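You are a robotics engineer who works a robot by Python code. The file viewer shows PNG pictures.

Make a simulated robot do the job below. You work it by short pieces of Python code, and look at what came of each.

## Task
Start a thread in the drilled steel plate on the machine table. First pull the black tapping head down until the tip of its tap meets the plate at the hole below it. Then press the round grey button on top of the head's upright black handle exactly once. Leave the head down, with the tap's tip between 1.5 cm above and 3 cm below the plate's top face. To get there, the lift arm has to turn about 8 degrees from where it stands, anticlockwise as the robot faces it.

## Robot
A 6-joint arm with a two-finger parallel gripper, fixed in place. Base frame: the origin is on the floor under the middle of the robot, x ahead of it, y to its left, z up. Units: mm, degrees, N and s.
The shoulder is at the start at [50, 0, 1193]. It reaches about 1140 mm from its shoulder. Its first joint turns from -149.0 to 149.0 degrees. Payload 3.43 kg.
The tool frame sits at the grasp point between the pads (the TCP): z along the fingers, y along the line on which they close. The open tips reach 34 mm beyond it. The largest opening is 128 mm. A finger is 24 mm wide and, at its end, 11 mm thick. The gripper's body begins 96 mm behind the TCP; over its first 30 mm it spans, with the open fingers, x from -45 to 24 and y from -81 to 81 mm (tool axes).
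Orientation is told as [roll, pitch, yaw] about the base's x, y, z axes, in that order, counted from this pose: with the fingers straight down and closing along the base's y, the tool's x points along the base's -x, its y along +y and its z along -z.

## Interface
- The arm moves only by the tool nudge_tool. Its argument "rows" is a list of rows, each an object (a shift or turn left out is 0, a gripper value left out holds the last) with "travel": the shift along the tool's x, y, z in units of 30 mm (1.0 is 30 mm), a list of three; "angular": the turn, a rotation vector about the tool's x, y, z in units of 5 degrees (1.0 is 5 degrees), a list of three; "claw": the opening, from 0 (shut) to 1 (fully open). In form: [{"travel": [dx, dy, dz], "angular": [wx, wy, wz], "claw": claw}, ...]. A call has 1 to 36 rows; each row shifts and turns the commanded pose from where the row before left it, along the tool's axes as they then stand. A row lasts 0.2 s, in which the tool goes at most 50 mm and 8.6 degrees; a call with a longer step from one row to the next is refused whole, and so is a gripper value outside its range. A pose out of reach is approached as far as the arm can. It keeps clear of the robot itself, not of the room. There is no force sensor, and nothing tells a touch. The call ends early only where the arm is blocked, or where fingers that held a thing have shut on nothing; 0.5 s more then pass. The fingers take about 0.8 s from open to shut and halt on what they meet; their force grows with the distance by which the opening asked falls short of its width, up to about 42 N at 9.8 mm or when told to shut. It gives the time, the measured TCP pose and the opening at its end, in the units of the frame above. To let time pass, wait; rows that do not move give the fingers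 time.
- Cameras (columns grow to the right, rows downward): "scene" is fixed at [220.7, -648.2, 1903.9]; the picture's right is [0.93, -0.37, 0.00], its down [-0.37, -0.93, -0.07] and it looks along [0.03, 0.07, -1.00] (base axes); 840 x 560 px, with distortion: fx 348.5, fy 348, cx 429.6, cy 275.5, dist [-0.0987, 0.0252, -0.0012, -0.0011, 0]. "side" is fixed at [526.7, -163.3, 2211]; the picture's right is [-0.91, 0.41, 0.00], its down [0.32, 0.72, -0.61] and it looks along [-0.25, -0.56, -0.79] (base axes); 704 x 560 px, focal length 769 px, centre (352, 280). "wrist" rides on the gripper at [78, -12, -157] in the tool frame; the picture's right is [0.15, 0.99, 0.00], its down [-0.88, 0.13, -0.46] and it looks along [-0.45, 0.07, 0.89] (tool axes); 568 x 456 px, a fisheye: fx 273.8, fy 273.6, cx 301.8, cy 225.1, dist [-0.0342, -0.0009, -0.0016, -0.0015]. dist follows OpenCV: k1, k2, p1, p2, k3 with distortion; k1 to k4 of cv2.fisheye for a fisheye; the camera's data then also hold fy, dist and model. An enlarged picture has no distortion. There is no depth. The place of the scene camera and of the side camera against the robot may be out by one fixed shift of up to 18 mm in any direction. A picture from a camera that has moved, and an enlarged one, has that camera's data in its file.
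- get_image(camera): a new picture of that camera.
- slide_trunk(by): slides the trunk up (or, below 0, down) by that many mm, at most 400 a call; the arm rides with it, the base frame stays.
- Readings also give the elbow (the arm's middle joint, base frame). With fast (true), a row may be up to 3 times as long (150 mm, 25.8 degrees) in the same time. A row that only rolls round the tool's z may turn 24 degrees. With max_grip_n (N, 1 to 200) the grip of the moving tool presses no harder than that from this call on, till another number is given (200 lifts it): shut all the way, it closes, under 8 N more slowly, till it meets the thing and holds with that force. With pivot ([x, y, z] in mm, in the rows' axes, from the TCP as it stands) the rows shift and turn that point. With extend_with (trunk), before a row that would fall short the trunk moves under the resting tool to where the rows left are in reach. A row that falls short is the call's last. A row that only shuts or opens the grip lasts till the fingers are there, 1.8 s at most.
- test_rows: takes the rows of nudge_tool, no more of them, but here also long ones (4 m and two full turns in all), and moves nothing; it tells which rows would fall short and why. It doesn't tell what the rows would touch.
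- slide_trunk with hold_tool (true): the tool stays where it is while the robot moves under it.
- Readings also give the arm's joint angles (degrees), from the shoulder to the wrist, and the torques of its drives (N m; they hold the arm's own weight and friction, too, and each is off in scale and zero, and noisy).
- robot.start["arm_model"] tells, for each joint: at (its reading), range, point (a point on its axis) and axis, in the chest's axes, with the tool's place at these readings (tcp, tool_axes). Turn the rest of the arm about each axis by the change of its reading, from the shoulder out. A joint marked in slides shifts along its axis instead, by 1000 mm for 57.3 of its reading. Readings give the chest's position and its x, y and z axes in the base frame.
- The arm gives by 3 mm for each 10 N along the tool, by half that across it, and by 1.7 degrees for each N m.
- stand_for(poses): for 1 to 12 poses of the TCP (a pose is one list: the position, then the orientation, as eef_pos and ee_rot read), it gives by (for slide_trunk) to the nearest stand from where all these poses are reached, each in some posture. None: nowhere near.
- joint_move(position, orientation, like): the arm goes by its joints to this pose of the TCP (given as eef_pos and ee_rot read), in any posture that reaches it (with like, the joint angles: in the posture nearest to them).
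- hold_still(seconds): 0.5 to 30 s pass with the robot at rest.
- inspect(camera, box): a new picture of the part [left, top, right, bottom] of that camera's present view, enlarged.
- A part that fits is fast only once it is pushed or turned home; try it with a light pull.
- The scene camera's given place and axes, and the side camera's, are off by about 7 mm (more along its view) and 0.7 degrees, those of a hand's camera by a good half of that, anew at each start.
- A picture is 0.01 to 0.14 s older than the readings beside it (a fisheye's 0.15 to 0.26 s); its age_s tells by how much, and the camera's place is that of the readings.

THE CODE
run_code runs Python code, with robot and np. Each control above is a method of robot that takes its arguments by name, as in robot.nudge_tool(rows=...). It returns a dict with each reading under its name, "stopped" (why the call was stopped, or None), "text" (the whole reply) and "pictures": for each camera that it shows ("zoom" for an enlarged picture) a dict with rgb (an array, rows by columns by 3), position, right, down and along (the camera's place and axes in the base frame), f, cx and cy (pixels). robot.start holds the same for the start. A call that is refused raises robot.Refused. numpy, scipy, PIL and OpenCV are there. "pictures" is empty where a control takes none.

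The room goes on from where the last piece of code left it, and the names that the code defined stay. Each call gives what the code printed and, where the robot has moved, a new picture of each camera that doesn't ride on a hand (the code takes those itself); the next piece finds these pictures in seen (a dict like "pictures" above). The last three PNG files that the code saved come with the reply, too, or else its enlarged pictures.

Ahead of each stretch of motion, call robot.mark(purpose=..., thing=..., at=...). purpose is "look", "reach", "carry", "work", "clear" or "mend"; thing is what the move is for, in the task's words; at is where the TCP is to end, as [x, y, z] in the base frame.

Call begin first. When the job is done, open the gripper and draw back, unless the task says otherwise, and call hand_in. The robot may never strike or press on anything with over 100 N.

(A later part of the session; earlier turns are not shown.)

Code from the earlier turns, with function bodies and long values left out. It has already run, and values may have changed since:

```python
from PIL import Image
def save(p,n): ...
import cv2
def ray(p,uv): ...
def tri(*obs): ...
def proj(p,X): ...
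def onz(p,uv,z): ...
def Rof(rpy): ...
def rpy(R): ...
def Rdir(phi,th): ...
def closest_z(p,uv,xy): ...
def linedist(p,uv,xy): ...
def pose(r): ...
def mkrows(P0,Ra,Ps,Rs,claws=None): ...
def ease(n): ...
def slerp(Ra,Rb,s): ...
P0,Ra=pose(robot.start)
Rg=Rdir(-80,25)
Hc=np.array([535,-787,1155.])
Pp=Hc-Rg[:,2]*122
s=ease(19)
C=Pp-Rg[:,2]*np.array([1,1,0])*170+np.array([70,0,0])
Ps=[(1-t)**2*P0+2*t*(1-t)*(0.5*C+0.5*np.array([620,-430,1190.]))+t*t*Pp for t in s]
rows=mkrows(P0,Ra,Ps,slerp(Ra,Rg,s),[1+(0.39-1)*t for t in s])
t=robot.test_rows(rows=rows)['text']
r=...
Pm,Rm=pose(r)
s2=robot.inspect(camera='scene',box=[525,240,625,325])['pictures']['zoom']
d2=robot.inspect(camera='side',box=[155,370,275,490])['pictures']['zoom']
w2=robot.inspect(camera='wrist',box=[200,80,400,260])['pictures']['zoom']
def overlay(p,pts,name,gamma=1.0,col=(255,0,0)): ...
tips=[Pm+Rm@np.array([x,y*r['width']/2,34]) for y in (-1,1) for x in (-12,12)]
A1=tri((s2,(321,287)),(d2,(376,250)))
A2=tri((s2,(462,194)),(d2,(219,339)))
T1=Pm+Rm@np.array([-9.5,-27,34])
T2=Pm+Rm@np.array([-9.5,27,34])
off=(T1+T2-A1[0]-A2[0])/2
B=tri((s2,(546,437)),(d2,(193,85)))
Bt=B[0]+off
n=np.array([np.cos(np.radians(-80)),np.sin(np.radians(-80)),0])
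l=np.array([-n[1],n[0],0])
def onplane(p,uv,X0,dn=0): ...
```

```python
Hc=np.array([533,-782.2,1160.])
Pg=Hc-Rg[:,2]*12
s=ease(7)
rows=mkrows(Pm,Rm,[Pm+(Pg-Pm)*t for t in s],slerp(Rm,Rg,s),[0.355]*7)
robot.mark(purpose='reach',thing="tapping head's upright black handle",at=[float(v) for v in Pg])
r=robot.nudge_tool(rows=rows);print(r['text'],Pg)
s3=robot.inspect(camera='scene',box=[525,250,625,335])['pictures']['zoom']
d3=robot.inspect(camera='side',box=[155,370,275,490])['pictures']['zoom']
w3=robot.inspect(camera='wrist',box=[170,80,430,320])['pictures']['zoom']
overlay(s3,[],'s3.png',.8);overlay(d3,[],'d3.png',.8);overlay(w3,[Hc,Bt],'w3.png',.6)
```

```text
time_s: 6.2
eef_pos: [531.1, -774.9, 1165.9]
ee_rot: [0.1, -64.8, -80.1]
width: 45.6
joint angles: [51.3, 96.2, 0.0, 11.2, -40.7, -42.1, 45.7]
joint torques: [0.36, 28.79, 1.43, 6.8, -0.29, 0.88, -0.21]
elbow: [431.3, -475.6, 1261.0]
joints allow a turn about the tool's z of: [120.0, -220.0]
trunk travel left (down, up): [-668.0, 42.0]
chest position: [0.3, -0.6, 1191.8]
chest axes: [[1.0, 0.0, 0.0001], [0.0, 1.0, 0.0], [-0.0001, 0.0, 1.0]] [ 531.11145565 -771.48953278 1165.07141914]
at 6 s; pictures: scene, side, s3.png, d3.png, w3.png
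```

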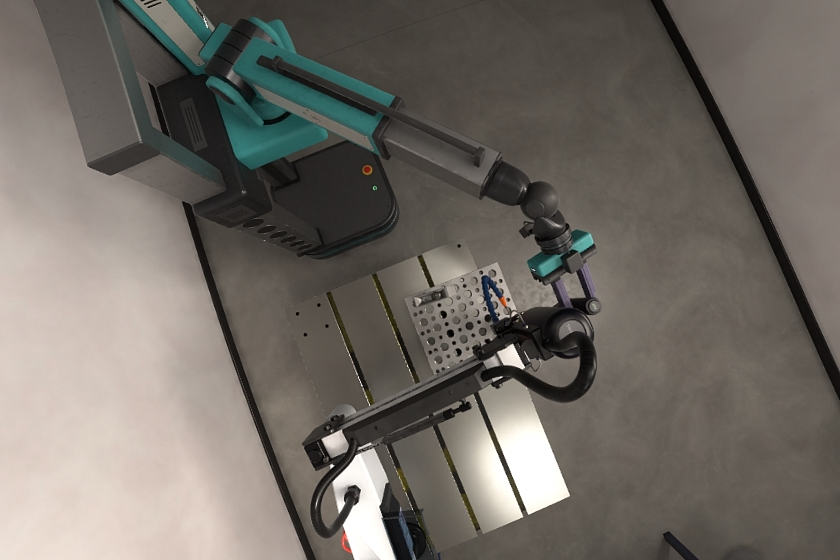

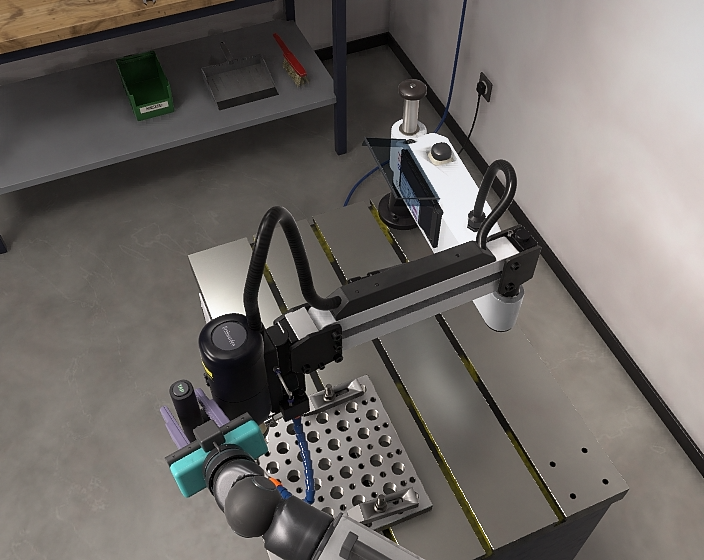

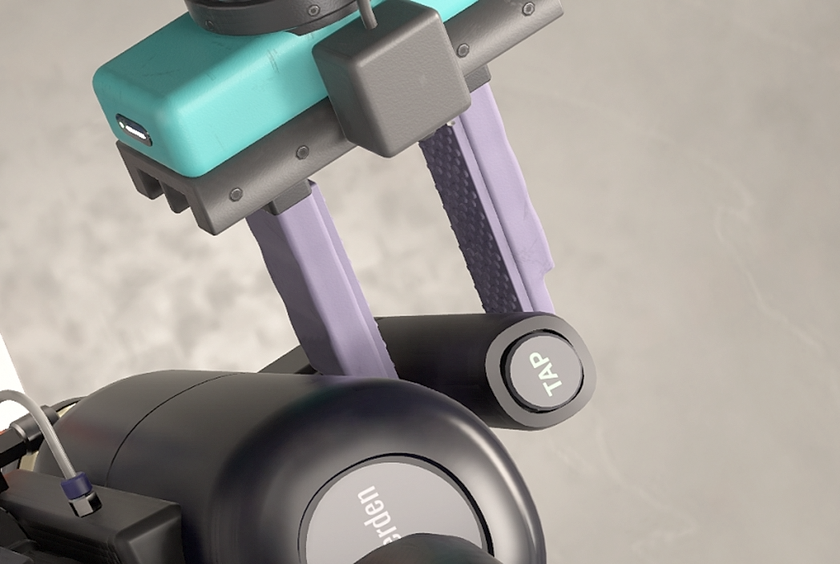

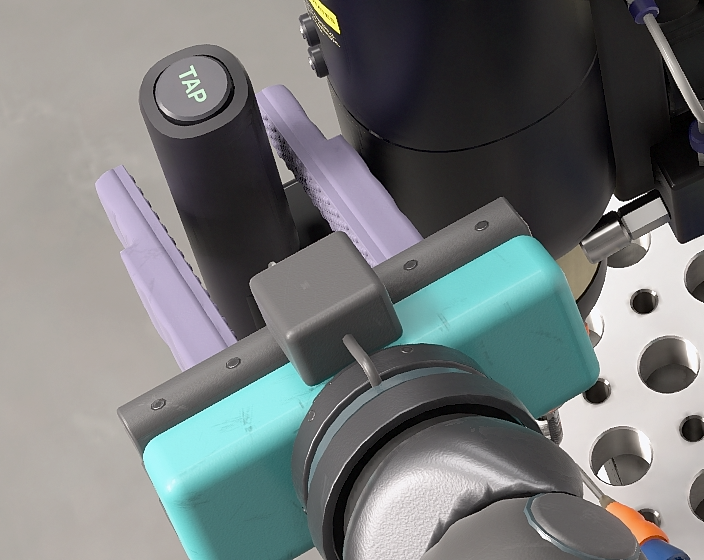

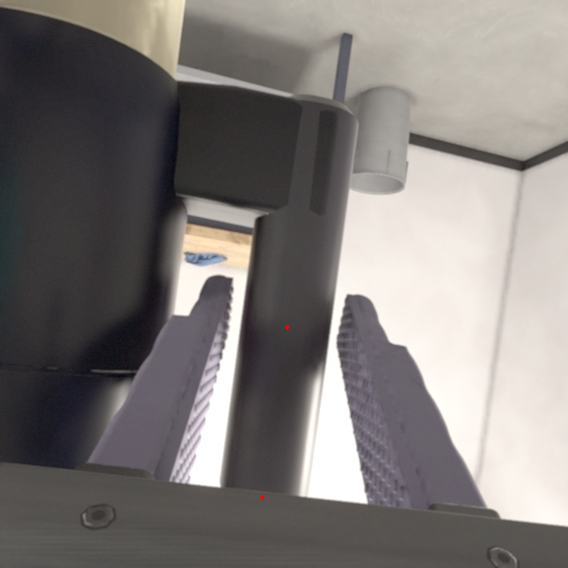

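```python
Pq,Rq=pose(r)
robot.mark(purpose='reach',thing="tapping head's upright black handle",at=[float(v) for v in Pq])
r=robot.nudge_tool(rows=[{'claw':0}]);print(r['text'])
Pq,Rq=pose(r)
d4=robot.inspect(camera='side',box=[155,370,285,500])['pictures']['zoom']
w4=robot.inspect(camera='wrist',box=[170,80,430,320])['pictures']['zoom']
L=357.6;a0=np.radians(6.85);er=np.array([0.995,0.097,0])
def arc(dz):
    a1=np.arcsin(np.sin(a0)-dz/L);return er*L*(np.cos(a1)-np.cos(a0))-np.array([0,0,dz])
if 28<r['width']<38:
    s=ease(8)
    Ps=[Pq+arc(38*t) for t in s]
    robot.mark(purpose='work',thing='black tapping head',at=[float(v) for v in Ps[-1]])
    r=robot.nudge_tool(rows=mkrows(Pq,Rq,Ps,[Rq]*8));print(r['text'])
d5=robot.inspect(camera='side',box=[155,370,285,500])['pictures']['zoom']
w5=robot.inspect(camera='wrist',box=[170,80,430,320])['pictures']['zoom']
s5=robot.inspect(camera='scene',box=[515,250,615,335])['pictures']['zoom']
overlay(s5,[],'s5.png',.8);overlay(d5,[],'d5.png',.8);overlay(w5,[],'w5.png',.6)
```

```text
time_s: 7.2
eef_pos: [530.3, -774.4, 1165.1]
ee_rot: [-0.6, -65.1, -79.8]
width: 34.0
joint angles: [51.3, 96.1, 0.0, 11.1, -41.3, -42.0, 46.0]
joint torques: [-1.91, 28.67, 1.67, 8.19, 0.0, 1.14, -0.16]
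elbow: [430.9, -475.7, 1258.1]
joints allow a turn about the tool's z of: [120.0, -220.0]
trunk travel left (down, up): [-668.0, 42.0]
chest position: [0.0, -0.6, 1191.8]
chest axes: [[1.0, 0.0, 0.0004], [0.0, 1.0, 0.0001], [-0.0004, -0.0001, 1.0]]
time_s: 9.2
eef_pos: [532.4, -772.0, 1130.2]
ee_rot: [-0.1, -65.5, -79.9]
width: 34.0
joint angles: [51.2, 93.1, 0.0, 10.8, -43.7, -39.4, 49.2]
joint torques: [-2.62, 23.19, 2.28, 6.67, 0.45, 0.38, -0.16]
elbow: [431.0, -475.2, 1224.6]
joints allow a turn about the tool's z of: [120.0, -220.0]
trunk travel left (down, up): [-668.0, 42.0]
chest position: [-0.1, 0.2, 1192.3]
chest axes: [[1.0, 0.0, 0.0007], [0.0, 1.0, -0.0001], [-0.0007, 0.0001, 1.0]]
at 9 s; pictures: scene, side, s5.png, d5.png, w5.png
```

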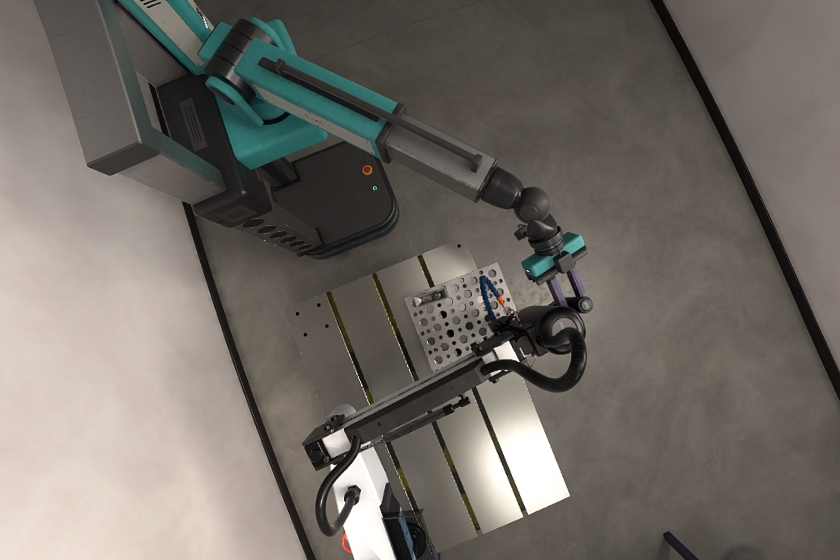

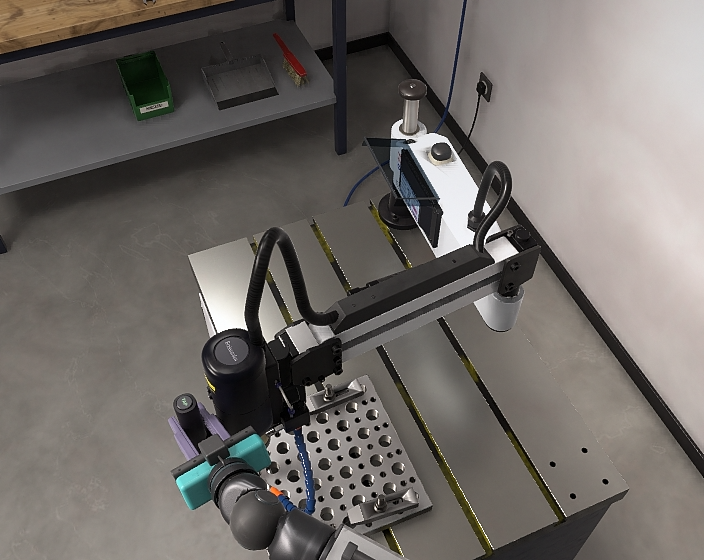

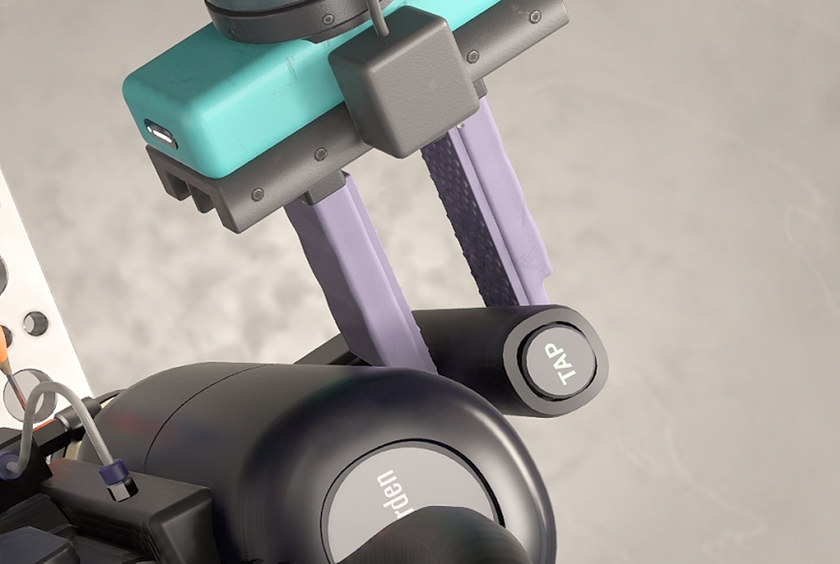

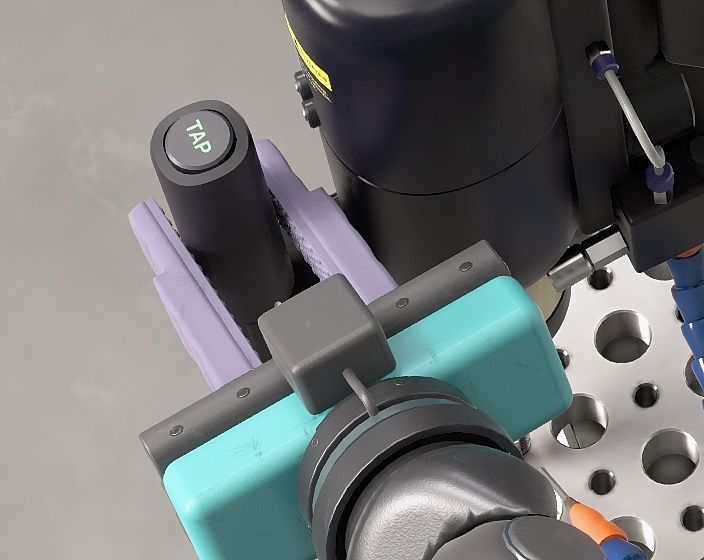

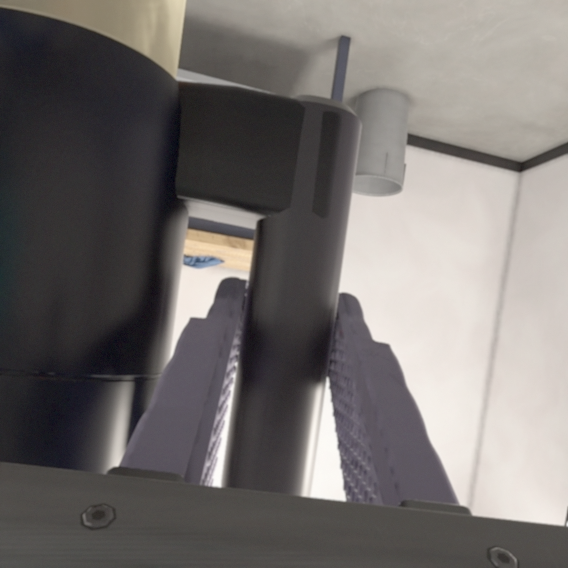

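```python
B5=tri((s5,(559,362)),(d5,(199,137)));print(B5,B5[0]-B[0])
h5=robot.inspect(camera='side',box=[235,445,285,485])['pictures']['zoom']; save(h5,'h5.png')
b5=robot.inspect(camera='side',box=[270,140,570,380])['pictures']['zoom']; save(b5,'b5.png')
c5=robot.inspect(camera='scene',box=[280,300,580,500])['pictures']['zoom']; save(c5,'c5.png')
```

```text
(array([ 525.6, -782.6, 1184.2]), [2.7, 2.7]) [  1.4   1.7 -37. ]
at 9 s; pictures: h5.png, b5.png, c5.png
```

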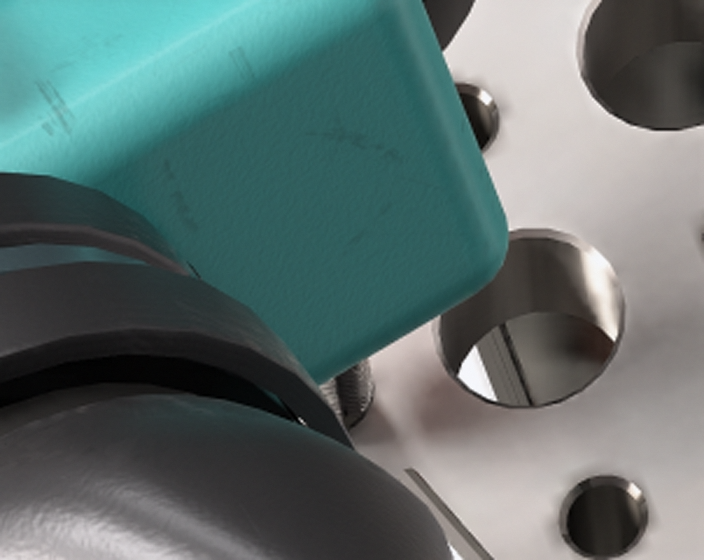

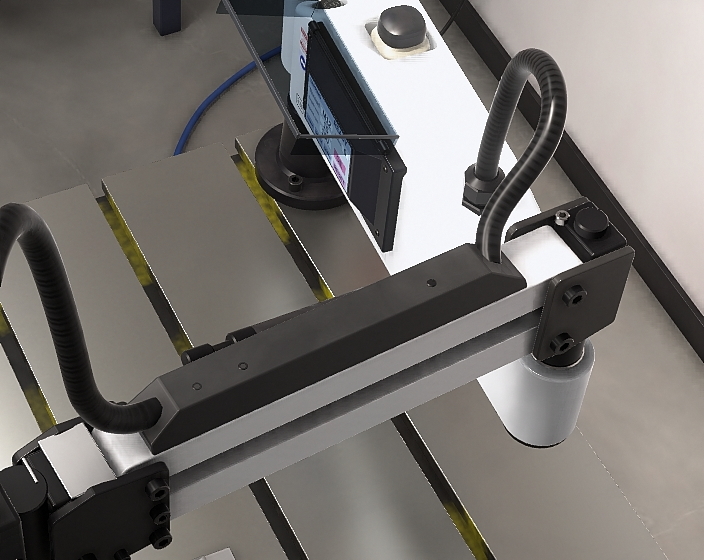

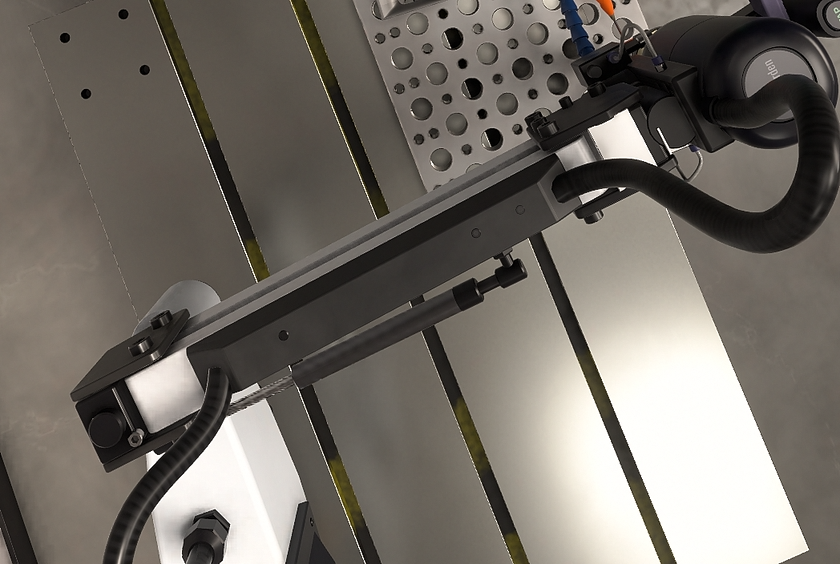

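```python
Ps=[Pq+arc(v) for v in (40.5,43,45)]
robot.mark(purpose='work',thing='black tapping head',at=[float(v) for v in Ps[-1]])
r=robot.nudge_tool(rows=mkrows(Pq+arc(38),Rq,Ps,[Rq]*3));print(r['text'])
d6=robot.inspect(camera='side',box=[155,370,285,500])['pictures']['zoom']
h6=robot.inspect(camera='side',box=[235,445,285,485])['pictures']['zoom']; save(h6,'h6.png')
s6=robot.inspect(camera='scene',box=[515,250,615,335])['pictures']['zoom']
overlay(s6,[],'s6.png',.8);overlay(d6,[],'d6.png',.8)
def track(p0,uv,p1,hw=40):
    g0=cv2.cvtColor(p0['rgb'],cv2.COLOR_RGB2GRAY);g1=cv2.cvtColor(p1['rgb'],cv2.COLOR_RGB2GRAY)
    T=g0[uv[1]-hw:uv[1]+hw+1,uv[0]-hw:uv[0]+hw+1]
    m=cv2.matchTemplate(g1,T,cv2.TM_CCOEFF_NORMED);_,v,_,q=cv2.minMaxLoc(m)
    return (q[0]+hw,q[1]+hw),round(v,2)
u1=track(s5,(559,362),s6);u2=track(d5,(199,137),d6);print(u1,u2)
B6=tri((s6,u1[0]),(d6,u2[0]));print(B6,B6[0]-B[0])
```

```text
time_s: 9.9
eef_pos: [531.5, -772.9, 1124.1]
ee_rot: [-0.1, -65.6, -79.9]
width: 34.0
joint angles: [51.2, 92.7, 0.0, 10.9, -44.1, -39.1, 49.7]
joint torques: [-3.1, 16.87, 2.04, 4.56, 0.6, -0.03, 0.03]
elbow: [430.6, -475.2, 1221.3]
joints allow a turn about the tool's z of: [120.0, -220.0]
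trunk travel left (down, up): [-668.0, 42.0]
chest position: [-0.3, 0.4, 1192.4]
chest axes: [[1.0, 0.0, 0.0009], [0.0, 1.0, -0.0003], [-0.0009, 0.0003, 1.0]]
((553, 363), 0.97) ((200, 144), 0.98)
(array([ 526. , -783.2, 1178.5]), [2.7, 2.7]) [  1.8   1.1 -42.7]
at 10 s; pictures: scene, side, h6.png, s6.png, d6.png
```

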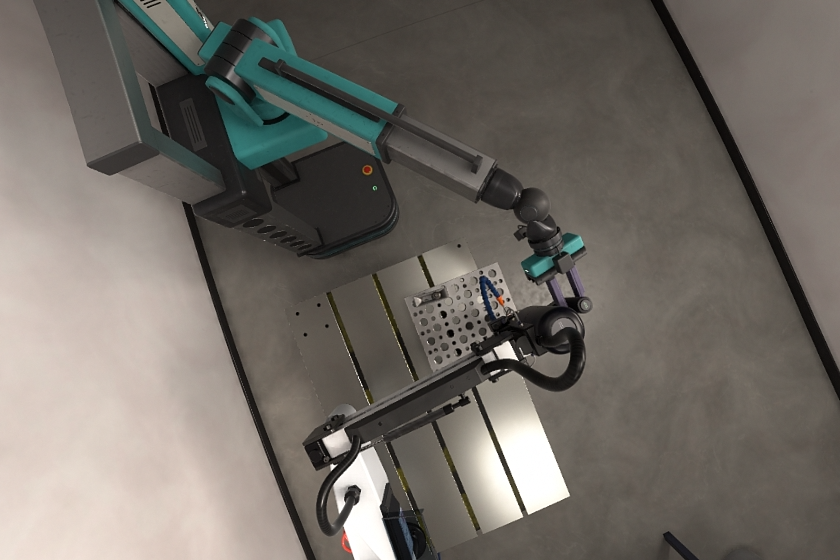

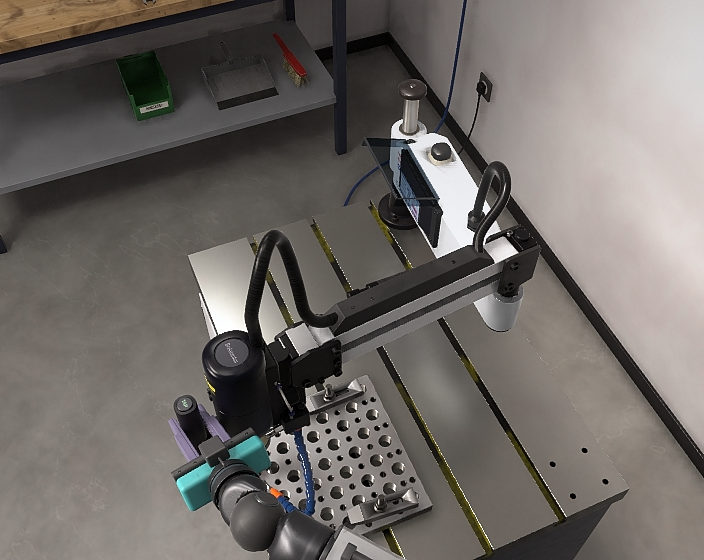

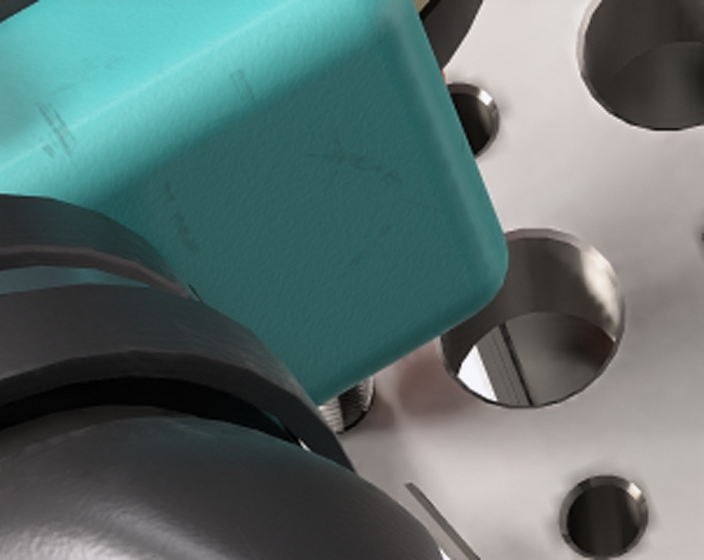

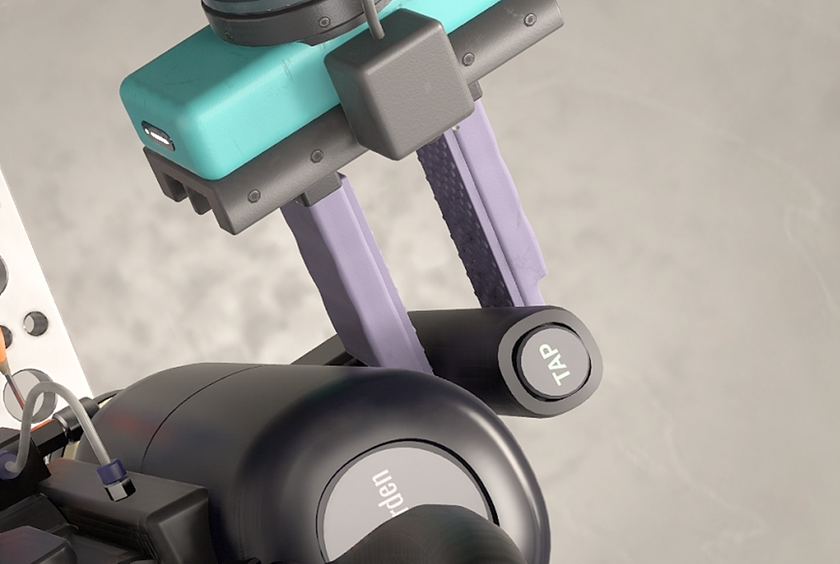

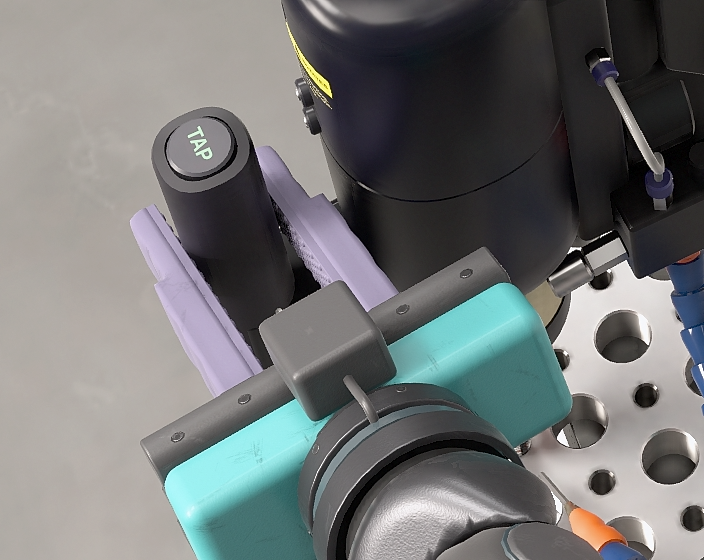

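```python
Ps=[Pq+arc(v) for v in (47.5,50)]
robot.mark(purpose='work',thing='black tapping head',at=[float(v) for v in Ps[-1]])
r=robot.nudge_tool(rows=mkrows(Pq+arc(45),Rq,Ps,[Rq]*2));print(r['text'])
d7=robot.inspect(camera='side',box=[155,370,285,500])['pictures']['zoom']
h7=robot.inspect(camera='side',box=[235,445,285,485])['pictures']['zoom']; save(h7,'h7.png')
s7=robot.inspect(camera='scene',box=[515,250,615,335])['pictures']['zoom']
w7=robot.inspect(camera='wrist',box=[170,80,430,320])['pictures']['zoom']
overlay(w7,[],'w7.png',.6)
scr0=robot.inspect(camera='side',box=[370,140,470,250])['pictures']['zoom']; save(scr0,'scr0.png')
u1=track(s5,(559,362),s7);u2=track(d5,(199,137),d7);print(u1,u2)
B7=tri((s7,u1[0]),(d7,u2[0]));print(B7,B7[0]-B[0])
```

```text
time_s: 10.5
eef_pos: [531.5, -772.5, 1124.0]
ee_rot: [0.0, -65.7, -80.0]
width: 34.0
joint angles: [51.1, 92.5, 0.0, 10.9, -44.5, -38.9, 50.1]
joint torques: [-2.43, 7.12, 1.81, 3.24, 1.22, -1.18, -0.09]
elbow: [432.9, -473.8, 1221.3]
joints allow a turn about the tool's z of: [120.0, -220.0]
trunk travel left (down, up): [-668.0, 42.0]
chest position: [-1.1, 0.8, 1193.0]
chest axes: [[1.0, 0.0, 0.0013], [0.0, 1.0, -0.0011], [-0.0013, 0.0011, 1.0]]
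((552, 362), 0.97) ((200, 145), 0.93)
(array([ 526.1, -782.9, 1178.2]), [2.8, 2.8]) [  1.9   1.4 -43. ]
at 11 s; pictures: scene, side, h7.png, w7.png, scr0.png
```

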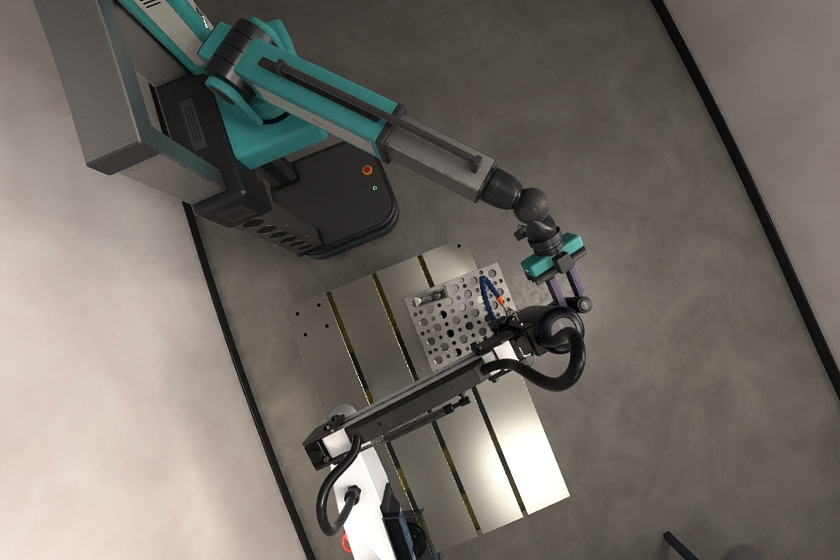

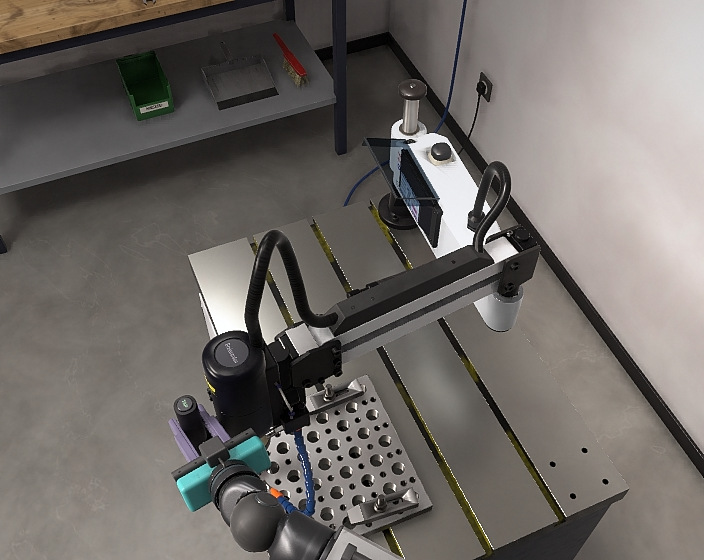

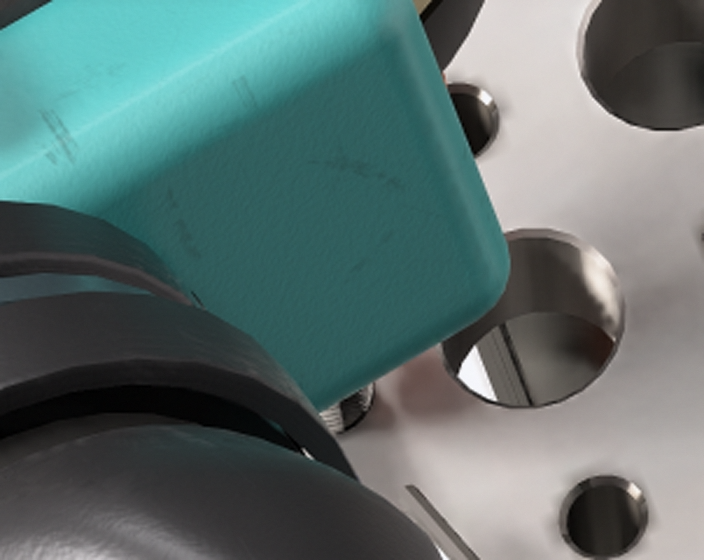

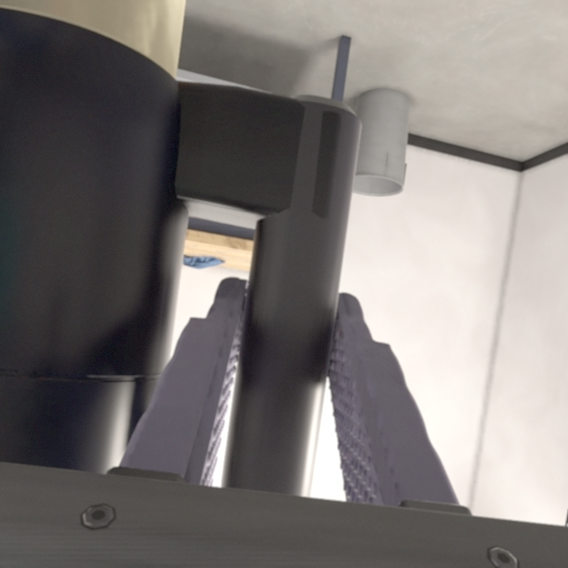

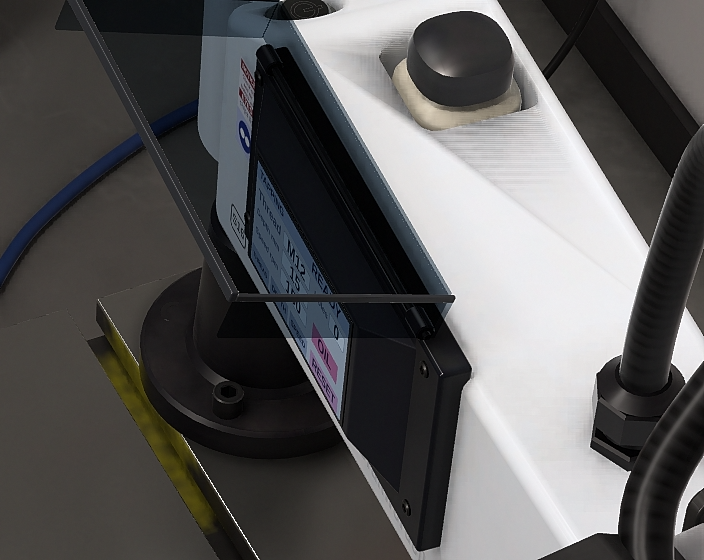

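```python
from scipy.interpolate import CubicSpline
Pn,Rn=pose(r)
Btn=np.array([533.3,-781.0,1183.2])
Eo=np.array([9.5,0,34.])
Pcmd=Pq+arc(50)
P1=Pq+arc(41.5)
E0=P1+Rq@Eo
h0=(E0-Btn)@n;l0=(E0-Btn)@l
W=np.array([[h0,E0[2]],[-15,1116],[-40,1140],[-45,1175],[-28,1199],[-2,1200]])
ds=np.r_[0,np.cumsum(np.linalg.norm(np.diff(W,axis=0),axis=1))];cs=CubicSpline(ds/ds[-1],W,bc_type='natural')
s=ease(13);Ps=[];Rs=[];cl=[]
for t in s:
    hh,zz=cs(t);u=np.clip((t-0.15)/0.8,0,1)
    R=Rdir(-80,25+35*u);Rs.append(R)
    Ps.append(np.r_[(Btn+n*hh+l*l0*(1-t))[:2],zz]-R@Eo);cl.append(0.355 if t<0.42 else 0)
rel=mkrows(Pcmd,Rq,[P1,P1],[Rq,Rq],[None,0.355])
rows=mkrows(P1,Rq,Ps,Rs,cl)
print(l0,np.array(Ps).round(0),cl)
t=robot.test_rows(rows=rel+rows)['text'];print(t)
if t.startswith('every'):
    robot.mark(purpose='clear',thing="tapping head's upright black handle",at=[float(v) for v in P1])
    r=robot.nudge_tool(rows=rel);print(r['text'])
    robot.mark(purpose='reach',thing='round grey button',at=[float(v) for v in Ps[-1]])
    r=robot.nudge_tool(rows=rows);print(r['text'])
    d8=robot.inspect(camera='side',box=[155,370,285,500])['pictures']['zoom']
    s8=robot.inspect(camera='scene',box=[545,260,635,335])['pictures']['zoom']
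    w8=robot.inspect(camera='wrist',box=[240,120,360,240])['pictures']['zoom']
    overlay(s8,[],'s8.png',.8);overlay(d8,[],'d8.png',.8);overlay(w8,[Btn],'w8.png',.6)
```

```text
0.47171754814251626 [[ 532. -770. 1125.]
 [ 530. -761. 1129.]
 [ 528. -748. 1135.]
 [ 526. -737. 1145.]
 [ 524. -727. 1156.]
 [ 523. -720. 1170.]
 [ 522. -718. 1185.]
 [ 523. -719. 1202.]
 [ 524. -727. 1218.]
 [ 526. -739. 1231.]
 [ 529. -755. 1235.]
 [ 531. -766. 1235.]
 [ 531. -770. 1234.]] [0.355, 0.355, 0.355, 0.355, 0.355, 0, 0, 0, 0, 0, 0, 0, 0]
every row is in reach
time_s: 11.4
eef_pos: [534.5, -771.7, 1122.7]
ee_rot: [-0.5, -65.2, -80.2]
width: 44.9
joint angles: [51.0, 92.8, 0.0, 11.0, -44.2, -39.9, 50.0]
joint torques: [0.39, 29.41, 2.06, 5.21, -0.23, 0.7, -0.21]
elbow: [433.2, -473.4, 1224.6]
joints allow a turn about the tool's z of: [120.0, -220.0]
trunk travel left (down, up): [-668.0, 42.0]
chest position: [-1.0, 0.5, 1191.9]
chest axes: [[1.0, 0.0, 0.0002], [0.0, 1.0, 0.0], [-0.0002, 0.0, 1.0]]
time_s: 14.5
eef_pos: [531.4, -767.7, 1233.5]
ee_rot: [0.1, -29.9, -79.9]
width: 0.0
joint angles: [54.7, 107.8, 0.0, 17.9, -12.3, -80.5, 24.3]
joint torques: [0.22, 29.43, 2.38, 15.74, 0.05, 0.65, -0.18]
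elbow: [451.6, -569.1, 1415.9]
joints allow a turn about the tool's z of: [140.0, -190.0]
trunk travel left (down, up): [-668.0, 42.0]
chest position: [-1.0, 0.5, 1192.0]
chest axes: [[1.0, 0.0, 0.0001], [0.0, 1.0, 0.0], [-0.0001, 0.0, 1.0]]
at 14 s; pictures: scene, side, s8.png, d8.png, w8.png
```

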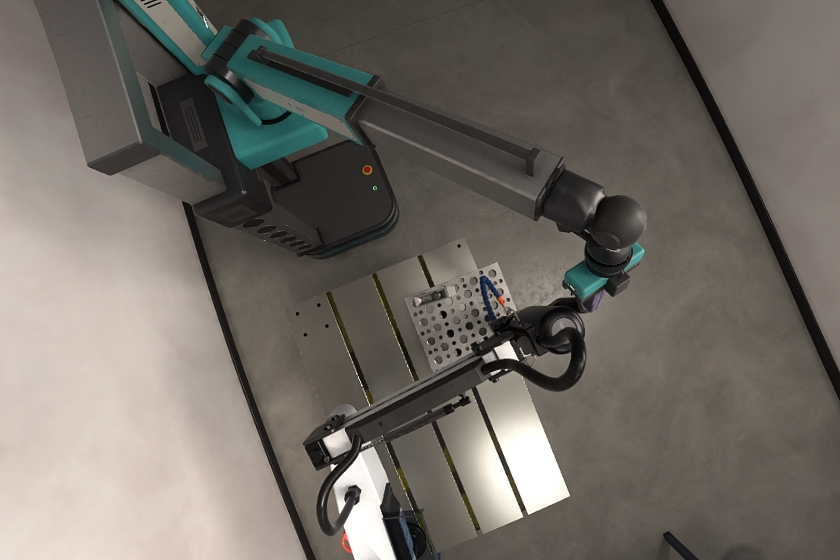

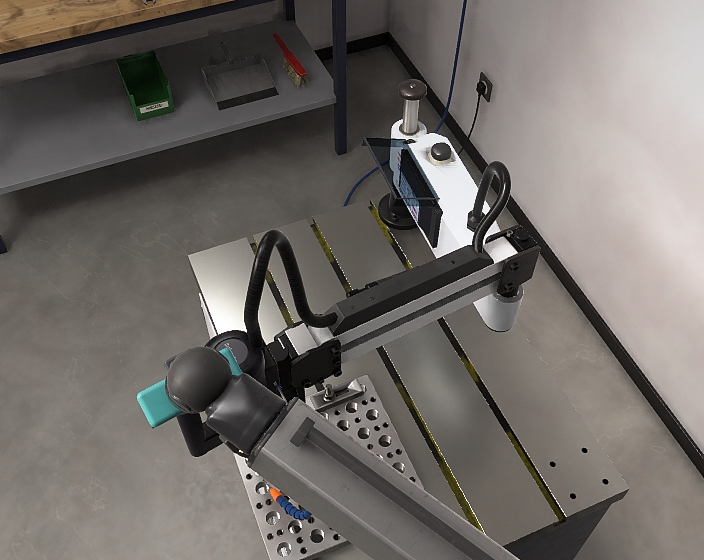

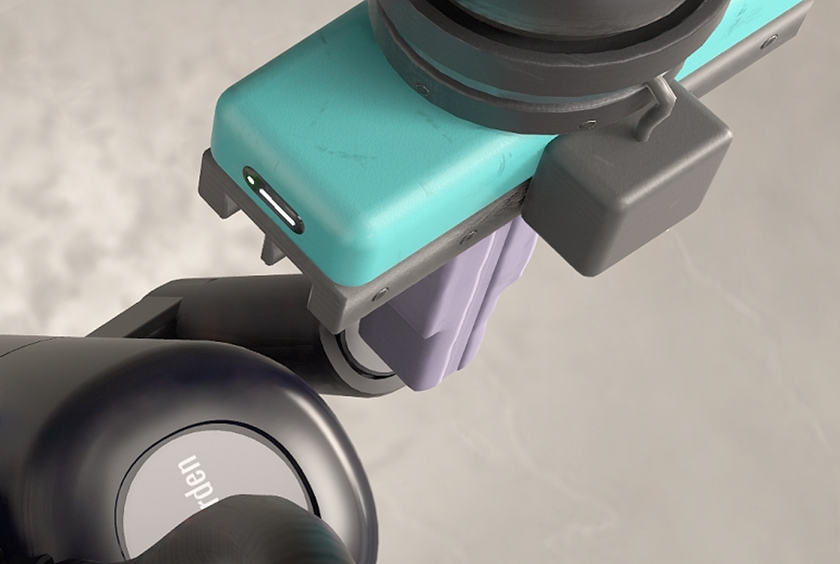

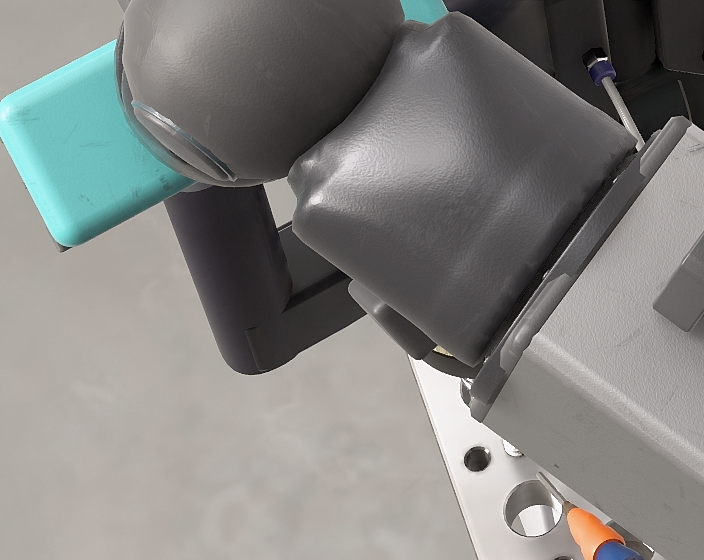

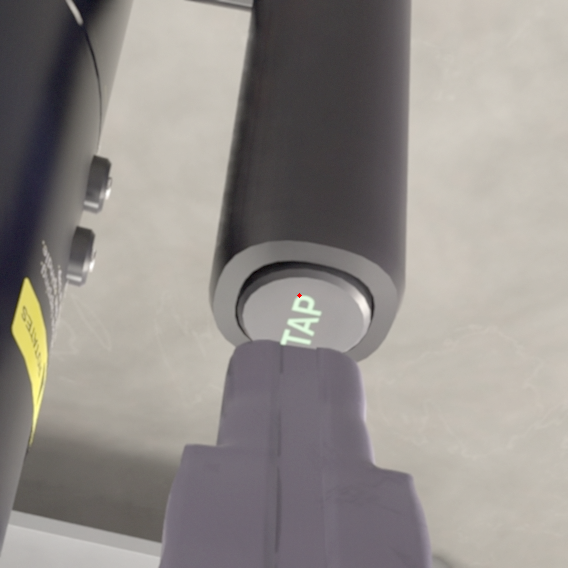

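```python
Ph,Rh=pose(r)
E=Ph+Rh@Eo;print('E',E,proj(w8,E))
for dz in (5,10,15,20): print(dz,proj(w8,E-[0,0,dz]))
s7c=dict(s7);s7c['position']=s7['position']+off
d7c=dict(d7);d7c['position']=d7['position']+off
print(tri((s7c,(552,362)),(w8,(306,320))),tri((d7c,(200,145)),(w8,(306,320))),tri((s7c,(552,362)),(d7c,(200,145)),(w8,(306,320))))
print('handle dist by width',34*w8['f']/np.hypot(406-210,22),(Btn-w8['position'])@w8['along'])
s8c=dict(s8);s8c['position']=s8['position']+off
print('upper edge pred',proj(s8c,Ph+Rh@np.array([-9.5,0,34])),'seen (455,372)', 'btn',proj(s8,onz(s7,(552,362),1178.2)))
s2c=dict(s2);s2c['position']=s2['position']+off
print(proj(s2c,T1),(321,287))
print('head track',track(d7,(602,70),d8,25))
w8f=robot.get_image(camera='wrist')['pictures']['wrist'];overlay(w8f,[],'w8f.png',.7)
w8t=robot.inspect(camera='wrist',box=[210,0,310,80])['pictures']['zoom'];overlay(w8t,[],'w8t.png',.9)
```

```text
E [ 532.98639855 -776.26760737 1199.2899219 ] [299.04117418 347.99707925]
5 [301.03371773 325.49539322]
10 [302.97388717 303.58516526]
15 [304.86372068 282.24337811]
20 [306.70515207 261.44819353]
(array([ 531.9, -778.3, 1189.4]), [2.8, 2.8]) (array([ 535.3, -780.4, 1188.6]), [0.4, 0.4]) (array([ 533.7, -779.9, 1187.5]), [3.9, 2.2, 1.9])
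handle dist by width 207.19174663962468 214.6414999999999
upper edge pred [454.03242235 374.39007065] seen (455,372) btn [377.8391131  333.28763693]
[330.05925928 288.38770773] (321, 287)
head track ((599, 69), 0.95)
at 14 s; pictures: w8f.png, w8t.png
```

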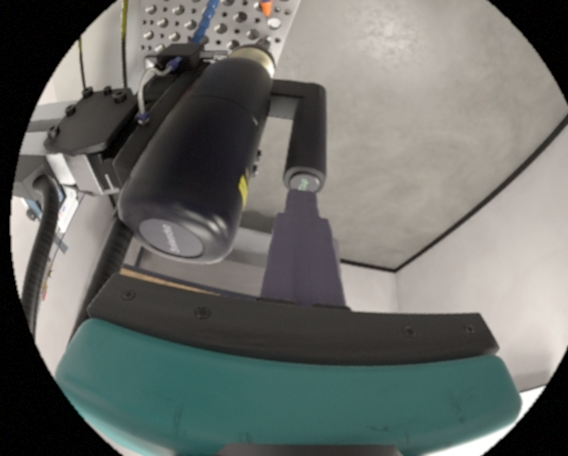

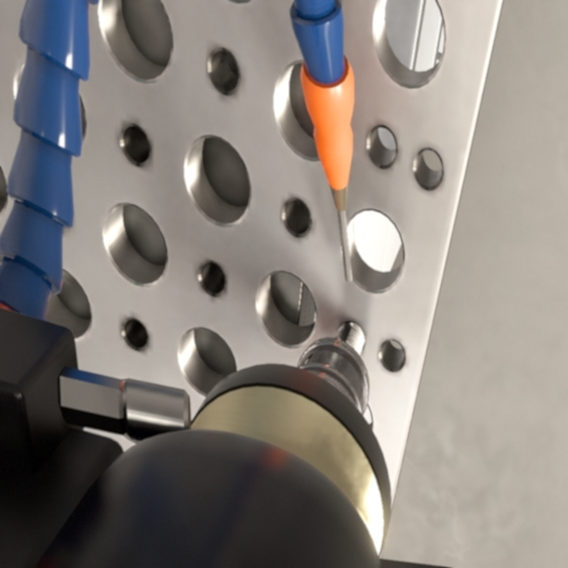

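```python
dxy=np.array([1.8,-3.0,0])
Ps=[Ph+dxy*k-np.array([0,0,z]) for k,z in [(0.6,3),(1,7.5),(1,11.5),(1,15),(1,18)]]
robot.mark(purpose='work',thing='round grey button',at=[float(v) for v in Ps[-1]])
r=robot.nudge_tool(rows=mkrows(Ph,Rh,Ps,[Rh]*5));print(r['text'])
w9=robot.inspect(camera='wrist',box=[240,120,360,240])['pictures']['zoom']
scr1=robot.inspect(camera='side',box=[385,160,445,230])['pictures']['zoom']
Pu=[Ps[-1]+np.array([0,0,z])-n*k for k,z in [(0,7),(2,18),(8,30)]]
robot.mark(purpose='clear',thing='round grey button',at=[float(v) for v in Pu[-1]])
r=robot.nudge_tool(rows=mkrows(Ps[-1],Rh,Pu,[Rh]*3));print(r['text'])
scr2=robot.inspect(camera='side',box=[385,160,445,230])['pictures']['zoom']
overlay(w9,[],'w9.png',.6);overlay(scr1,[],'scr1.png',.6);overlay(scr2,[],'scr2.png',.6)
```

```text
time_s: 15.8
eef_pos: [533.5, -771.7, 1217.9]
ee_rot: [0.2, -30.1, -80.0]
width: 0.0
joint angles: [54.7, 106.6, 0.0, 17.9, -12.4, -79.1, 24.6]
joint torques: [1.36, 26.78, 2.34, 12.54, 0.1, 0.14, -0.19]
elbow: [454.1, -571.9, 1398.9]
joints allow a turn about the tool's z of: [140.0, -190.0]
trunk travel left (down, up): [-668.0, 42.0]
chest position: [-1.1, 0.7, 1192.1]
chest axes: [[1.0, 0.0, 0.0003], [0.0, 1.0, -0.0002], [-0.0003, 0.0002, 1.0]]
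time_s: 17.0
eef_pos: [530.8, -764.8, 1247.7]
ee_rot: [0.2, -29.9, -79.9]
width: 0.0
joint angles: [54.5, 108.7, 0.0, 18.0, -12.4, -81.4, 24.3]
joint torques: [0.09, 31.08, 1.75, 16.75, -0.06, 0.67, -0.17]
elbow: [451.2, -568.0, 1427.1]
joints allow a turn about the tool's z of: [140.0, -190.0]
trunk travel left (down, up): [-668.0, 42.0]
chest position: [-0.9, 0.5, 1192.0]
chest axes: [[1.0, 0.0, 0.0001], [0.0, 1.0, 0.0], [-0.0001, 0.0, 1.0]]
at 17 s; pictures: scene, side, w9.png, scr1.png, scr2.png
```

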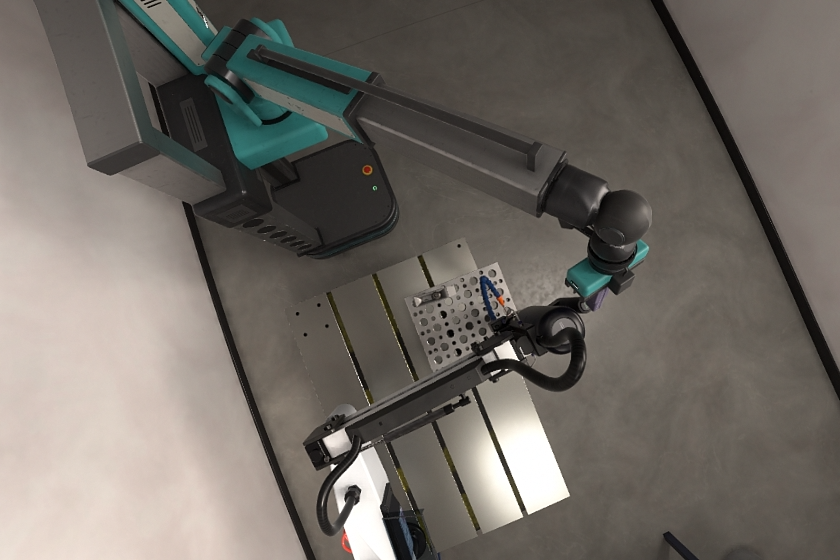

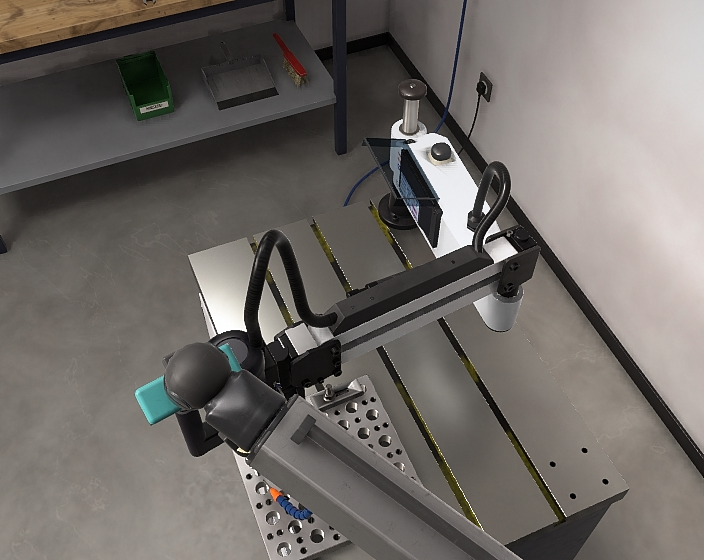

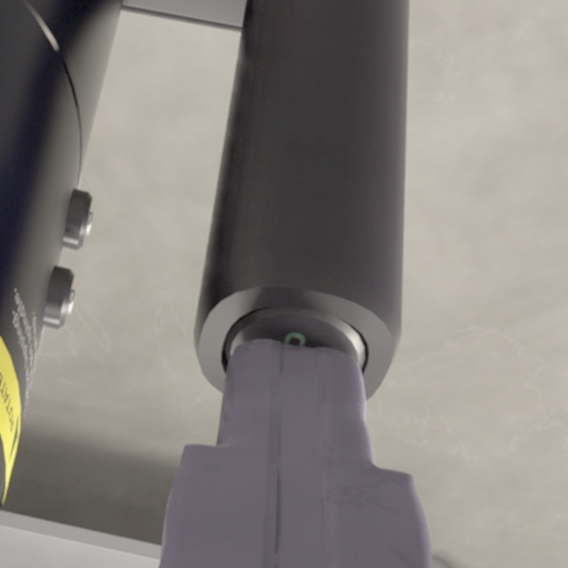

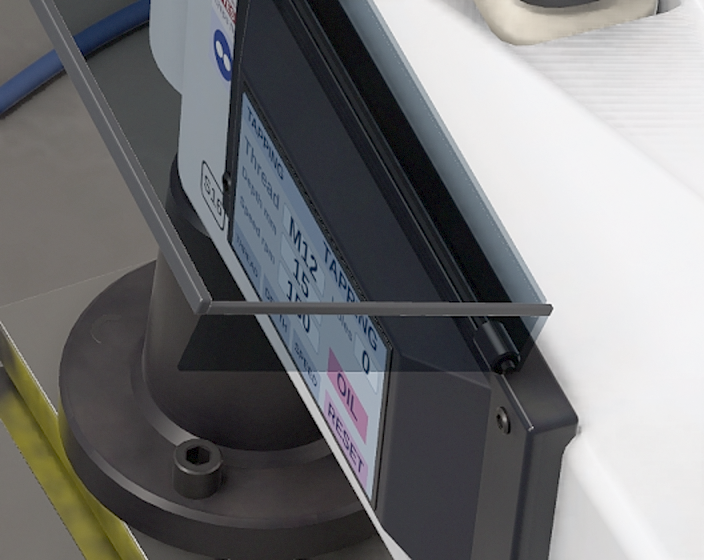

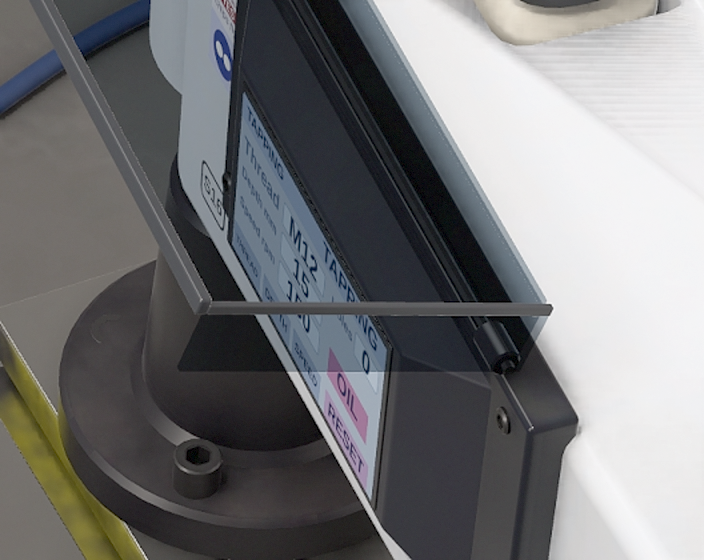

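```python
Pa,Rb=pose(r)
Pe=np.array([610,-590,1280.]);C=Pa+np.array([5,90,28])
s=ease(9)
rows=mkrows(Pa,Rb,[(1-t)**2*Pa+2*t*(1-t)*C+t*t*Pe for t in s],[Rb]*9,[0 if t<0.25 else 1 for t in s])
t=robot.test_rows(rows=rows)['text'];print(t)
if t.startswith('every'):
    robot.mark(purpose='clear',thing='black tapping head',at=[float(v) for v in Pe])
    r=robot.nudge_tool(rows=rows);print(r['text'])
def state():
    dd_=robot.inspect(camera='side',box=[155,370,285,500])['pictures']['zoom']
    ss_=robot.inspect(camera='scene',box=[515,250,615,335])['pictures']['zoom']
    u1=track(s5,(559,362),ss_);u2=track(d5,(199,137),dd_)
    X=tri((ss_,u1[0]),(dd_,u2[0]));print(u1,u2,X[0]-B[0]);return dd_
state()
robot.hold_still(seconds=4)
dE=state();save(dE,'dE.png')
hE=robot.inspect(camera='side',box=[235,445,285,485])['pictures']['zoom']; save(hE,'hE.png')
scr3=robot.inspect(camera='side',box=[385,160,445,230])['pictures']['zoom'];overlay(scr3,[],'scr3.png',.6)
```

```text
every row is in reach
time_s: 22.3
eef_pos: [611.7, -588.6, 1278.1]
ee_rot: [0.2, -30.1, -80.0]
width: 128.0
joint angles: [40.9, 112.7, 0.0, 14.5, -18.4, -88.4, 35.6]
joint torques: [0.84, 28.89, 2.25, 18.6, -0.02, 0.53, -0.22]
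elbow: [521.4, -405.6, 1452.9]
joints allow a turn about the tool's z of: [130.0, -200.0]
trunk travel left (down, up): [-668.0, 42.0]
chest position: [-1.0, 0.4, 1192.0]
chest axes: [[1.0, 0.0, 0.0001], [0.0, 1.0, 0.0001], [-0.0001, -0.0001, 1.0]]
((559, 363), 0.97) ((197, 141), 0.95) [  2.5   0.9 -40.3]
((559, 363), 0.97) ((197, 141), 0.95) [  2.5   0.9 -40.3]
at 26 s; pictures: scene, side, dE.png, hE.png, scr3.png
```

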